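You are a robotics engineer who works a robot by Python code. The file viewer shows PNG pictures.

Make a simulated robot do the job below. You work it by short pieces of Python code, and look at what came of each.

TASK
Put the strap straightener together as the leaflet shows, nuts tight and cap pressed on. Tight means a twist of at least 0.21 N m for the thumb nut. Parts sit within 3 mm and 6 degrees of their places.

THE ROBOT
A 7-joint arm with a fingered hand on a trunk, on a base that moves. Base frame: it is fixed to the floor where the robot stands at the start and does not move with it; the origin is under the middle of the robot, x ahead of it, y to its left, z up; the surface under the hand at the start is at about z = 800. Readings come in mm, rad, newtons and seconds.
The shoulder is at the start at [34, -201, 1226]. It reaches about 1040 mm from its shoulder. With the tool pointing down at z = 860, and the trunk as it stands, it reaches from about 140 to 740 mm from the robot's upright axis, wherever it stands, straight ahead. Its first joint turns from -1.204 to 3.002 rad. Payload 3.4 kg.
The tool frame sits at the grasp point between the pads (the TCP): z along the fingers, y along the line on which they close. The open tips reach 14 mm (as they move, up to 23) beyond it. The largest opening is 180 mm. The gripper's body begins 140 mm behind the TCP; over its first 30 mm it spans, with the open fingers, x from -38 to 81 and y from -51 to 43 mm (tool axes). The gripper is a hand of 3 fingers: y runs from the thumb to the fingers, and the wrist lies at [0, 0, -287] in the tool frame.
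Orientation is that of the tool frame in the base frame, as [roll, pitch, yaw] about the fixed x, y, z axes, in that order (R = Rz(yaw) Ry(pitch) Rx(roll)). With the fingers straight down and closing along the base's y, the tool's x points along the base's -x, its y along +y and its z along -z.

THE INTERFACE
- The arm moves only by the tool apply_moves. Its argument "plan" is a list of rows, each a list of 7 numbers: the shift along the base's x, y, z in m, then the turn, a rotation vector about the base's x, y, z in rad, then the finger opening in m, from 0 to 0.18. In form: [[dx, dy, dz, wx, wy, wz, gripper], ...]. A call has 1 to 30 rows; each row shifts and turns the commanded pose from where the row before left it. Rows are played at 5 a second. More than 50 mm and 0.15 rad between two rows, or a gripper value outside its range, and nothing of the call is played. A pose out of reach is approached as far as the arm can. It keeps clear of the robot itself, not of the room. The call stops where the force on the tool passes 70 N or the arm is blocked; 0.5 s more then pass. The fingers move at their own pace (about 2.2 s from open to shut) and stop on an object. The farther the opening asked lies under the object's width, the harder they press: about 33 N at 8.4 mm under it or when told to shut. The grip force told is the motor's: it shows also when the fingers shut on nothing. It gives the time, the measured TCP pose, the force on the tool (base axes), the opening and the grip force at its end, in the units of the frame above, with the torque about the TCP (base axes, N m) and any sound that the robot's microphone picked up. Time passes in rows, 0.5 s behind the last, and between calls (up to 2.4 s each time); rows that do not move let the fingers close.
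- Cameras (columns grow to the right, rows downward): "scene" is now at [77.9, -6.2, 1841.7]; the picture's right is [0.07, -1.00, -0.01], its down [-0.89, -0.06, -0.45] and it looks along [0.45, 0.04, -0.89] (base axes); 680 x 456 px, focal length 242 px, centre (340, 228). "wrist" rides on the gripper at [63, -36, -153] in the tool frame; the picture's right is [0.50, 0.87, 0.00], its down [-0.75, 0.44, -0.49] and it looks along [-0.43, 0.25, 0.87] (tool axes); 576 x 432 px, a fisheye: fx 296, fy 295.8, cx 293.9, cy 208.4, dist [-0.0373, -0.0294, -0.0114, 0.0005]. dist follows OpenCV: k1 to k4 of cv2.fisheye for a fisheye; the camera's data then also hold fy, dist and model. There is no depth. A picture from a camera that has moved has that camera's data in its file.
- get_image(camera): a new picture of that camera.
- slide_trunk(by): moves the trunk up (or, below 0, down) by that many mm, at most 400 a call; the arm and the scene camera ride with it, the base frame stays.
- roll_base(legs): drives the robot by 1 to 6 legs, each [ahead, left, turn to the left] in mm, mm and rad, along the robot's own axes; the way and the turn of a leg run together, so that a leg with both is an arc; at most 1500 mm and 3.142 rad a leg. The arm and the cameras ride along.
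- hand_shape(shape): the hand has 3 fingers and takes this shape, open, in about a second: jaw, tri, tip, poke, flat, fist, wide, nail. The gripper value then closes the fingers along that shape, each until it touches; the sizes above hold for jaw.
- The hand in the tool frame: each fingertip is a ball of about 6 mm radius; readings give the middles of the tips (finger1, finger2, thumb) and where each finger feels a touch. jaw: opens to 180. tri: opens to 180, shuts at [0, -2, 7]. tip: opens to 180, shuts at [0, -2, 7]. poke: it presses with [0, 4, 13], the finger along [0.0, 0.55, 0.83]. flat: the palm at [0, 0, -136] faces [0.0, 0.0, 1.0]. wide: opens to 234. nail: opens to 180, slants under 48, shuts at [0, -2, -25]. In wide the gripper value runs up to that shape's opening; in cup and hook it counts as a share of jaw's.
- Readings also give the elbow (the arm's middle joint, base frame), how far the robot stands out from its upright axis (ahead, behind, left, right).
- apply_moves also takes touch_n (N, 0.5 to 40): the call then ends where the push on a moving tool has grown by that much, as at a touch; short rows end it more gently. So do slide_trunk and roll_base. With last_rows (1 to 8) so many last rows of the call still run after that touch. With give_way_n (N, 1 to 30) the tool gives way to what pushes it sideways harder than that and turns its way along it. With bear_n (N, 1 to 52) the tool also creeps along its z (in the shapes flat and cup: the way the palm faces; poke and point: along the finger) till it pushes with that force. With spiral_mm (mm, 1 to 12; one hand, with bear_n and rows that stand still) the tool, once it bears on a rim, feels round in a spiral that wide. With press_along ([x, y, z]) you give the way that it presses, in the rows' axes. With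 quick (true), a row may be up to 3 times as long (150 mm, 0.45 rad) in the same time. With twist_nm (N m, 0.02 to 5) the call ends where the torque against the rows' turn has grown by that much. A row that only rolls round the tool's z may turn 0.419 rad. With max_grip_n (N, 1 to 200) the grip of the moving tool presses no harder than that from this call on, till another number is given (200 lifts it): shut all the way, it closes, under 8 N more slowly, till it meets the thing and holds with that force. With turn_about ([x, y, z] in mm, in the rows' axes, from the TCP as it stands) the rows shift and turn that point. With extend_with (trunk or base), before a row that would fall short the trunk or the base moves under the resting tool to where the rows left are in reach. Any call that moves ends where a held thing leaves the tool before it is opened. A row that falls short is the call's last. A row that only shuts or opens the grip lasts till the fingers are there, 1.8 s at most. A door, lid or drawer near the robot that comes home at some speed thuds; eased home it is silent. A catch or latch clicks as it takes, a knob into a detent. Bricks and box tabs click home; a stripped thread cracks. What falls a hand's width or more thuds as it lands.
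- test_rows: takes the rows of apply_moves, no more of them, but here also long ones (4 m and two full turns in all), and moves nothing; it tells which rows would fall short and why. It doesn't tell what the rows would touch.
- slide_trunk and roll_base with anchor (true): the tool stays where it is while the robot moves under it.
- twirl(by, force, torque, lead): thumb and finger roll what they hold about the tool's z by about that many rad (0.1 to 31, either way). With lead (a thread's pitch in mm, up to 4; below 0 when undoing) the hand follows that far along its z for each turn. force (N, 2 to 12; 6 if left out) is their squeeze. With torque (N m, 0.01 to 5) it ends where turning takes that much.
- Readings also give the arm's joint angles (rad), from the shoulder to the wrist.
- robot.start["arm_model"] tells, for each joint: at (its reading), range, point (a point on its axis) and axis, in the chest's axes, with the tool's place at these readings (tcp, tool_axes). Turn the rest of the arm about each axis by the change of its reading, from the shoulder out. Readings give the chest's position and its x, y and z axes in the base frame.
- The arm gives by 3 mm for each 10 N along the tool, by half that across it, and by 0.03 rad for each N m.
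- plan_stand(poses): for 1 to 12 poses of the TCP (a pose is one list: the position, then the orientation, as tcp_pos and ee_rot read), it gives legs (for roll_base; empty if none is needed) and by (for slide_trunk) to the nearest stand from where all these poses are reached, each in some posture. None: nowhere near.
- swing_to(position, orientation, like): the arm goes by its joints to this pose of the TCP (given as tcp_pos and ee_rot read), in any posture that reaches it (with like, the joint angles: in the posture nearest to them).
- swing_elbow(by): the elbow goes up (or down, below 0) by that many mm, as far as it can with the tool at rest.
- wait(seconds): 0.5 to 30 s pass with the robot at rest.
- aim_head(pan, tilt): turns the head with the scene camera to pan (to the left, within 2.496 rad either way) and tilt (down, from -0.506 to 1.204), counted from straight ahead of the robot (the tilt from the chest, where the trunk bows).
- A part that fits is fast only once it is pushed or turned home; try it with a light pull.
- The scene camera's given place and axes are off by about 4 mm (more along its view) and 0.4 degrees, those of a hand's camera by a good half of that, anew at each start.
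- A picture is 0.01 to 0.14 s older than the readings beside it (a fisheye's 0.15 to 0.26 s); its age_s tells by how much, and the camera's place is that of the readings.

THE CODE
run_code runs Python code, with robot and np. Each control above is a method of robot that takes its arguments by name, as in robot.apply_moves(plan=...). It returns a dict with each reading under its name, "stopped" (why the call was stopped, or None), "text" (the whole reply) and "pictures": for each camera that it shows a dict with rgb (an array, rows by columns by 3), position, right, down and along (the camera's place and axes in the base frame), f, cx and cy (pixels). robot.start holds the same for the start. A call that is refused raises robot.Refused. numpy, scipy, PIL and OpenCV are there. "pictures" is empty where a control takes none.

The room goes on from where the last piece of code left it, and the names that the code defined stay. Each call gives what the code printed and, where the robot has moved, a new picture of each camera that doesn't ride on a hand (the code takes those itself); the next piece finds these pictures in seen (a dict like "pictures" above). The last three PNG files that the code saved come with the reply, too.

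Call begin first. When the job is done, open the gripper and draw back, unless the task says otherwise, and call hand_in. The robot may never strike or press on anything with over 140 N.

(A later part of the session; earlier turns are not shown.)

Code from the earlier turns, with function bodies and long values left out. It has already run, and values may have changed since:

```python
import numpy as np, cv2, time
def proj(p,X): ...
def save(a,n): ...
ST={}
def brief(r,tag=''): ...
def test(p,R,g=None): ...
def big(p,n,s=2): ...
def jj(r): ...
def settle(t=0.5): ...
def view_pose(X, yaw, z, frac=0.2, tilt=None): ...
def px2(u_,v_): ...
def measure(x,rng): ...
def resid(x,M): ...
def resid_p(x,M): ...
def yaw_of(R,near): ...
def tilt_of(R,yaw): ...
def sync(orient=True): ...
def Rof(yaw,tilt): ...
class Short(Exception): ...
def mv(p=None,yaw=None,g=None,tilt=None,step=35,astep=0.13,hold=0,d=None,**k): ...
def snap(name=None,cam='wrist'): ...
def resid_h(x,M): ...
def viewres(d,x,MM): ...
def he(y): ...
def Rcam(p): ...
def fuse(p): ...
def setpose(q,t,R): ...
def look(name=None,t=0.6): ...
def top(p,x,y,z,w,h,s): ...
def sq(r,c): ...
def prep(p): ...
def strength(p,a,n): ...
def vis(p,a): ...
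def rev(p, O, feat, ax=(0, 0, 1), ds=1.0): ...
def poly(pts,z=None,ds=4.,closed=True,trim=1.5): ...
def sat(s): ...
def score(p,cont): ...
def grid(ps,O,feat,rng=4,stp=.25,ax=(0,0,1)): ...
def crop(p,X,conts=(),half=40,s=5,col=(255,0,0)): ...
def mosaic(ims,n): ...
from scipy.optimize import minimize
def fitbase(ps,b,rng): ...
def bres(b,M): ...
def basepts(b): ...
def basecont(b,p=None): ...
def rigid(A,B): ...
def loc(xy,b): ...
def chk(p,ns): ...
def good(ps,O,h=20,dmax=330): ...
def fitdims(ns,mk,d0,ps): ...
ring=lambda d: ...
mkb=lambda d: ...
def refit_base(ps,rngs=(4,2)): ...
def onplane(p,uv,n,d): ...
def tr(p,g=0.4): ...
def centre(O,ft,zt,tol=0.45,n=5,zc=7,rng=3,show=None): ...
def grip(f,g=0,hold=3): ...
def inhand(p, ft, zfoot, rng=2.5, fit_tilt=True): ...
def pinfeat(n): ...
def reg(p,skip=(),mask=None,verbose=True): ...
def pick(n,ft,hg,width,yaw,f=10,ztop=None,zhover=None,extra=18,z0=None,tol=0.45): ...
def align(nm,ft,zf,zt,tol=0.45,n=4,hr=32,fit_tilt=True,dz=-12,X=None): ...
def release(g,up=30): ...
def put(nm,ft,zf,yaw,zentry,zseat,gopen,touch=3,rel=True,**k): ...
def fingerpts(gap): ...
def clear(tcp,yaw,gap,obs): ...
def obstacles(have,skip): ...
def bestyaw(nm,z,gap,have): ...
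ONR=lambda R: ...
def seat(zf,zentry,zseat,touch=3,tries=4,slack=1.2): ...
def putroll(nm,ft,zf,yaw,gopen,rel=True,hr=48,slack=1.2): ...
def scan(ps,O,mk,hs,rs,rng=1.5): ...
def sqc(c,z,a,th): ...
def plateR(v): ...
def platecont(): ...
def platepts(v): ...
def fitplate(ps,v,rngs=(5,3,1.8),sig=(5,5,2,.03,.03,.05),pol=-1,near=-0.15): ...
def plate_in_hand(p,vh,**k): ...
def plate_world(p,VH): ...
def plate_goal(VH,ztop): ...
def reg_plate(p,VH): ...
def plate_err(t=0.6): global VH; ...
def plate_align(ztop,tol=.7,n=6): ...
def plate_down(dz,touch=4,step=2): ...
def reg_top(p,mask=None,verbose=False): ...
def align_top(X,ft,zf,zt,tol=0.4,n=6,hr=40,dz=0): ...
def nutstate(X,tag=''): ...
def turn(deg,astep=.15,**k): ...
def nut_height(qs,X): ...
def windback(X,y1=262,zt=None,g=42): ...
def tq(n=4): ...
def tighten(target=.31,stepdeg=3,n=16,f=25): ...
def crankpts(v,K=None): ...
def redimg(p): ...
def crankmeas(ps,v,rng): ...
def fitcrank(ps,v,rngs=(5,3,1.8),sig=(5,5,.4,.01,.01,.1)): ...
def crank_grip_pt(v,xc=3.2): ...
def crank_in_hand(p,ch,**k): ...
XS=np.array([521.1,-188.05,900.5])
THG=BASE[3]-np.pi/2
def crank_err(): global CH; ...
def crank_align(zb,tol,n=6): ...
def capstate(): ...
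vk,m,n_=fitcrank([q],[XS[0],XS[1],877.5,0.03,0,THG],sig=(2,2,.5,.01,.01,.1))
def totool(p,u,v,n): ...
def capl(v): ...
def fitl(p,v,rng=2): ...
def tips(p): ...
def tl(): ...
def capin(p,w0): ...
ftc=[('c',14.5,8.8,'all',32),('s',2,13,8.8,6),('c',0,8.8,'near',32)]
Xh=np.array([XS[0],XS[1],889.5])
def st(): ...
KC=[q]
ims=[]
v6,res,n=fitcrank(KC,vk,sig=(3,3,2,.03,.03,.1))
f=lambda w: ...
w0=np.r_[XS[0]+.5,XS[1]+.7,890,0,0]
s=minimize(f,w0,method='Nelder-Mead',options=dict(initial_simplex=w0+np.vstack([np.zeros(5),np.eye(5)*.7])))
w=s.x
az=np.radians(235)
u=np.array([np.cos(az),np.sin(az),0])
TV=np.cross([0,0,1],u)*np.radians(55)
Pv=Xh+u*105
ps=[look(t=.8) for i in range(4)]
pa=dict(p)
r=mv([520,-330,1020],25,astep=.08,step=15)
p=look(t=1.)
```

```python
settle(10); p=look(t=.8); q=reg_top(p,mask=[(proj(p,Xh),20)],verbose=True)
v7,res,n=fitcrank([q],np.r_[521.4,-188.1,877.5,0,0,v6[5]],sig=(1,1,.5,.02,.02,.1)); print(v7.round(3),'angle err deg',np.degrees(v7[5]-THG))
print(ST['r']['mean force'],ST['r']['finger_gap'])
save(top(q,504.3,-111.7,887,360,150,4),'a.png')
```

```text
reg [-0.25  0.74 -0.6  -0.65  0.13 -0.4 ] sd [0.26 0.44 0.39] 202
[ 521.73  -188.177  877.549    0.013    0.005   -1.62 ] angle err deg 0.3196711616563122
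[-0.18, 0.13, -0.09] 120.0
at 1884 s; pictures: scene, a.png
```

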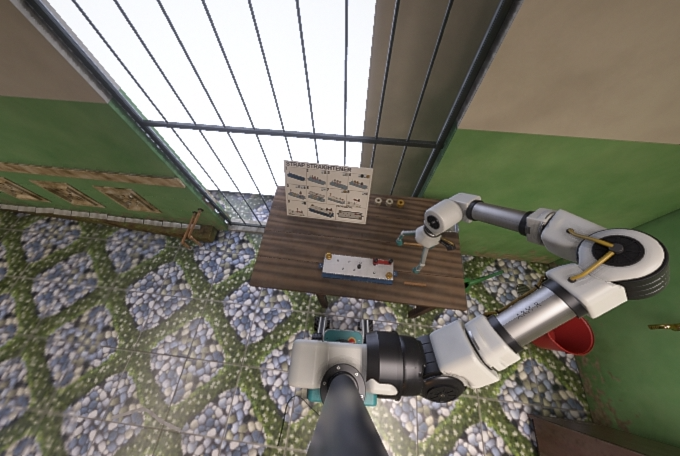

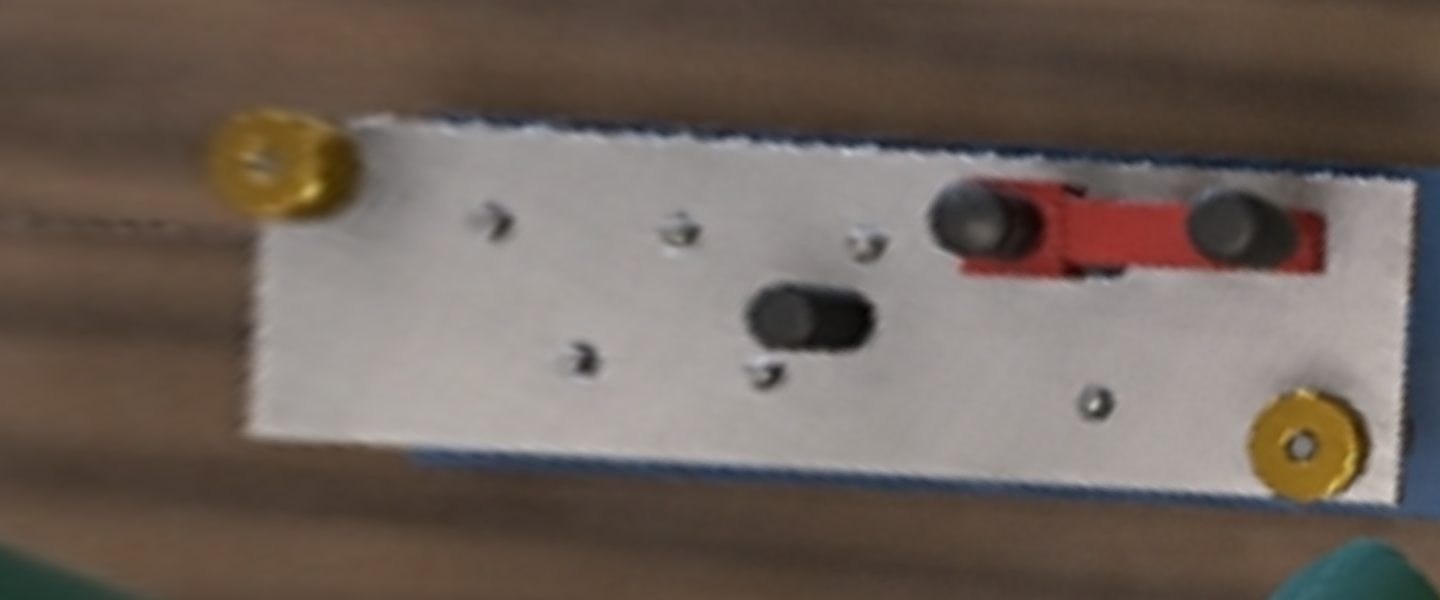

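Request:
hand_in()

```text
Handed in.
```

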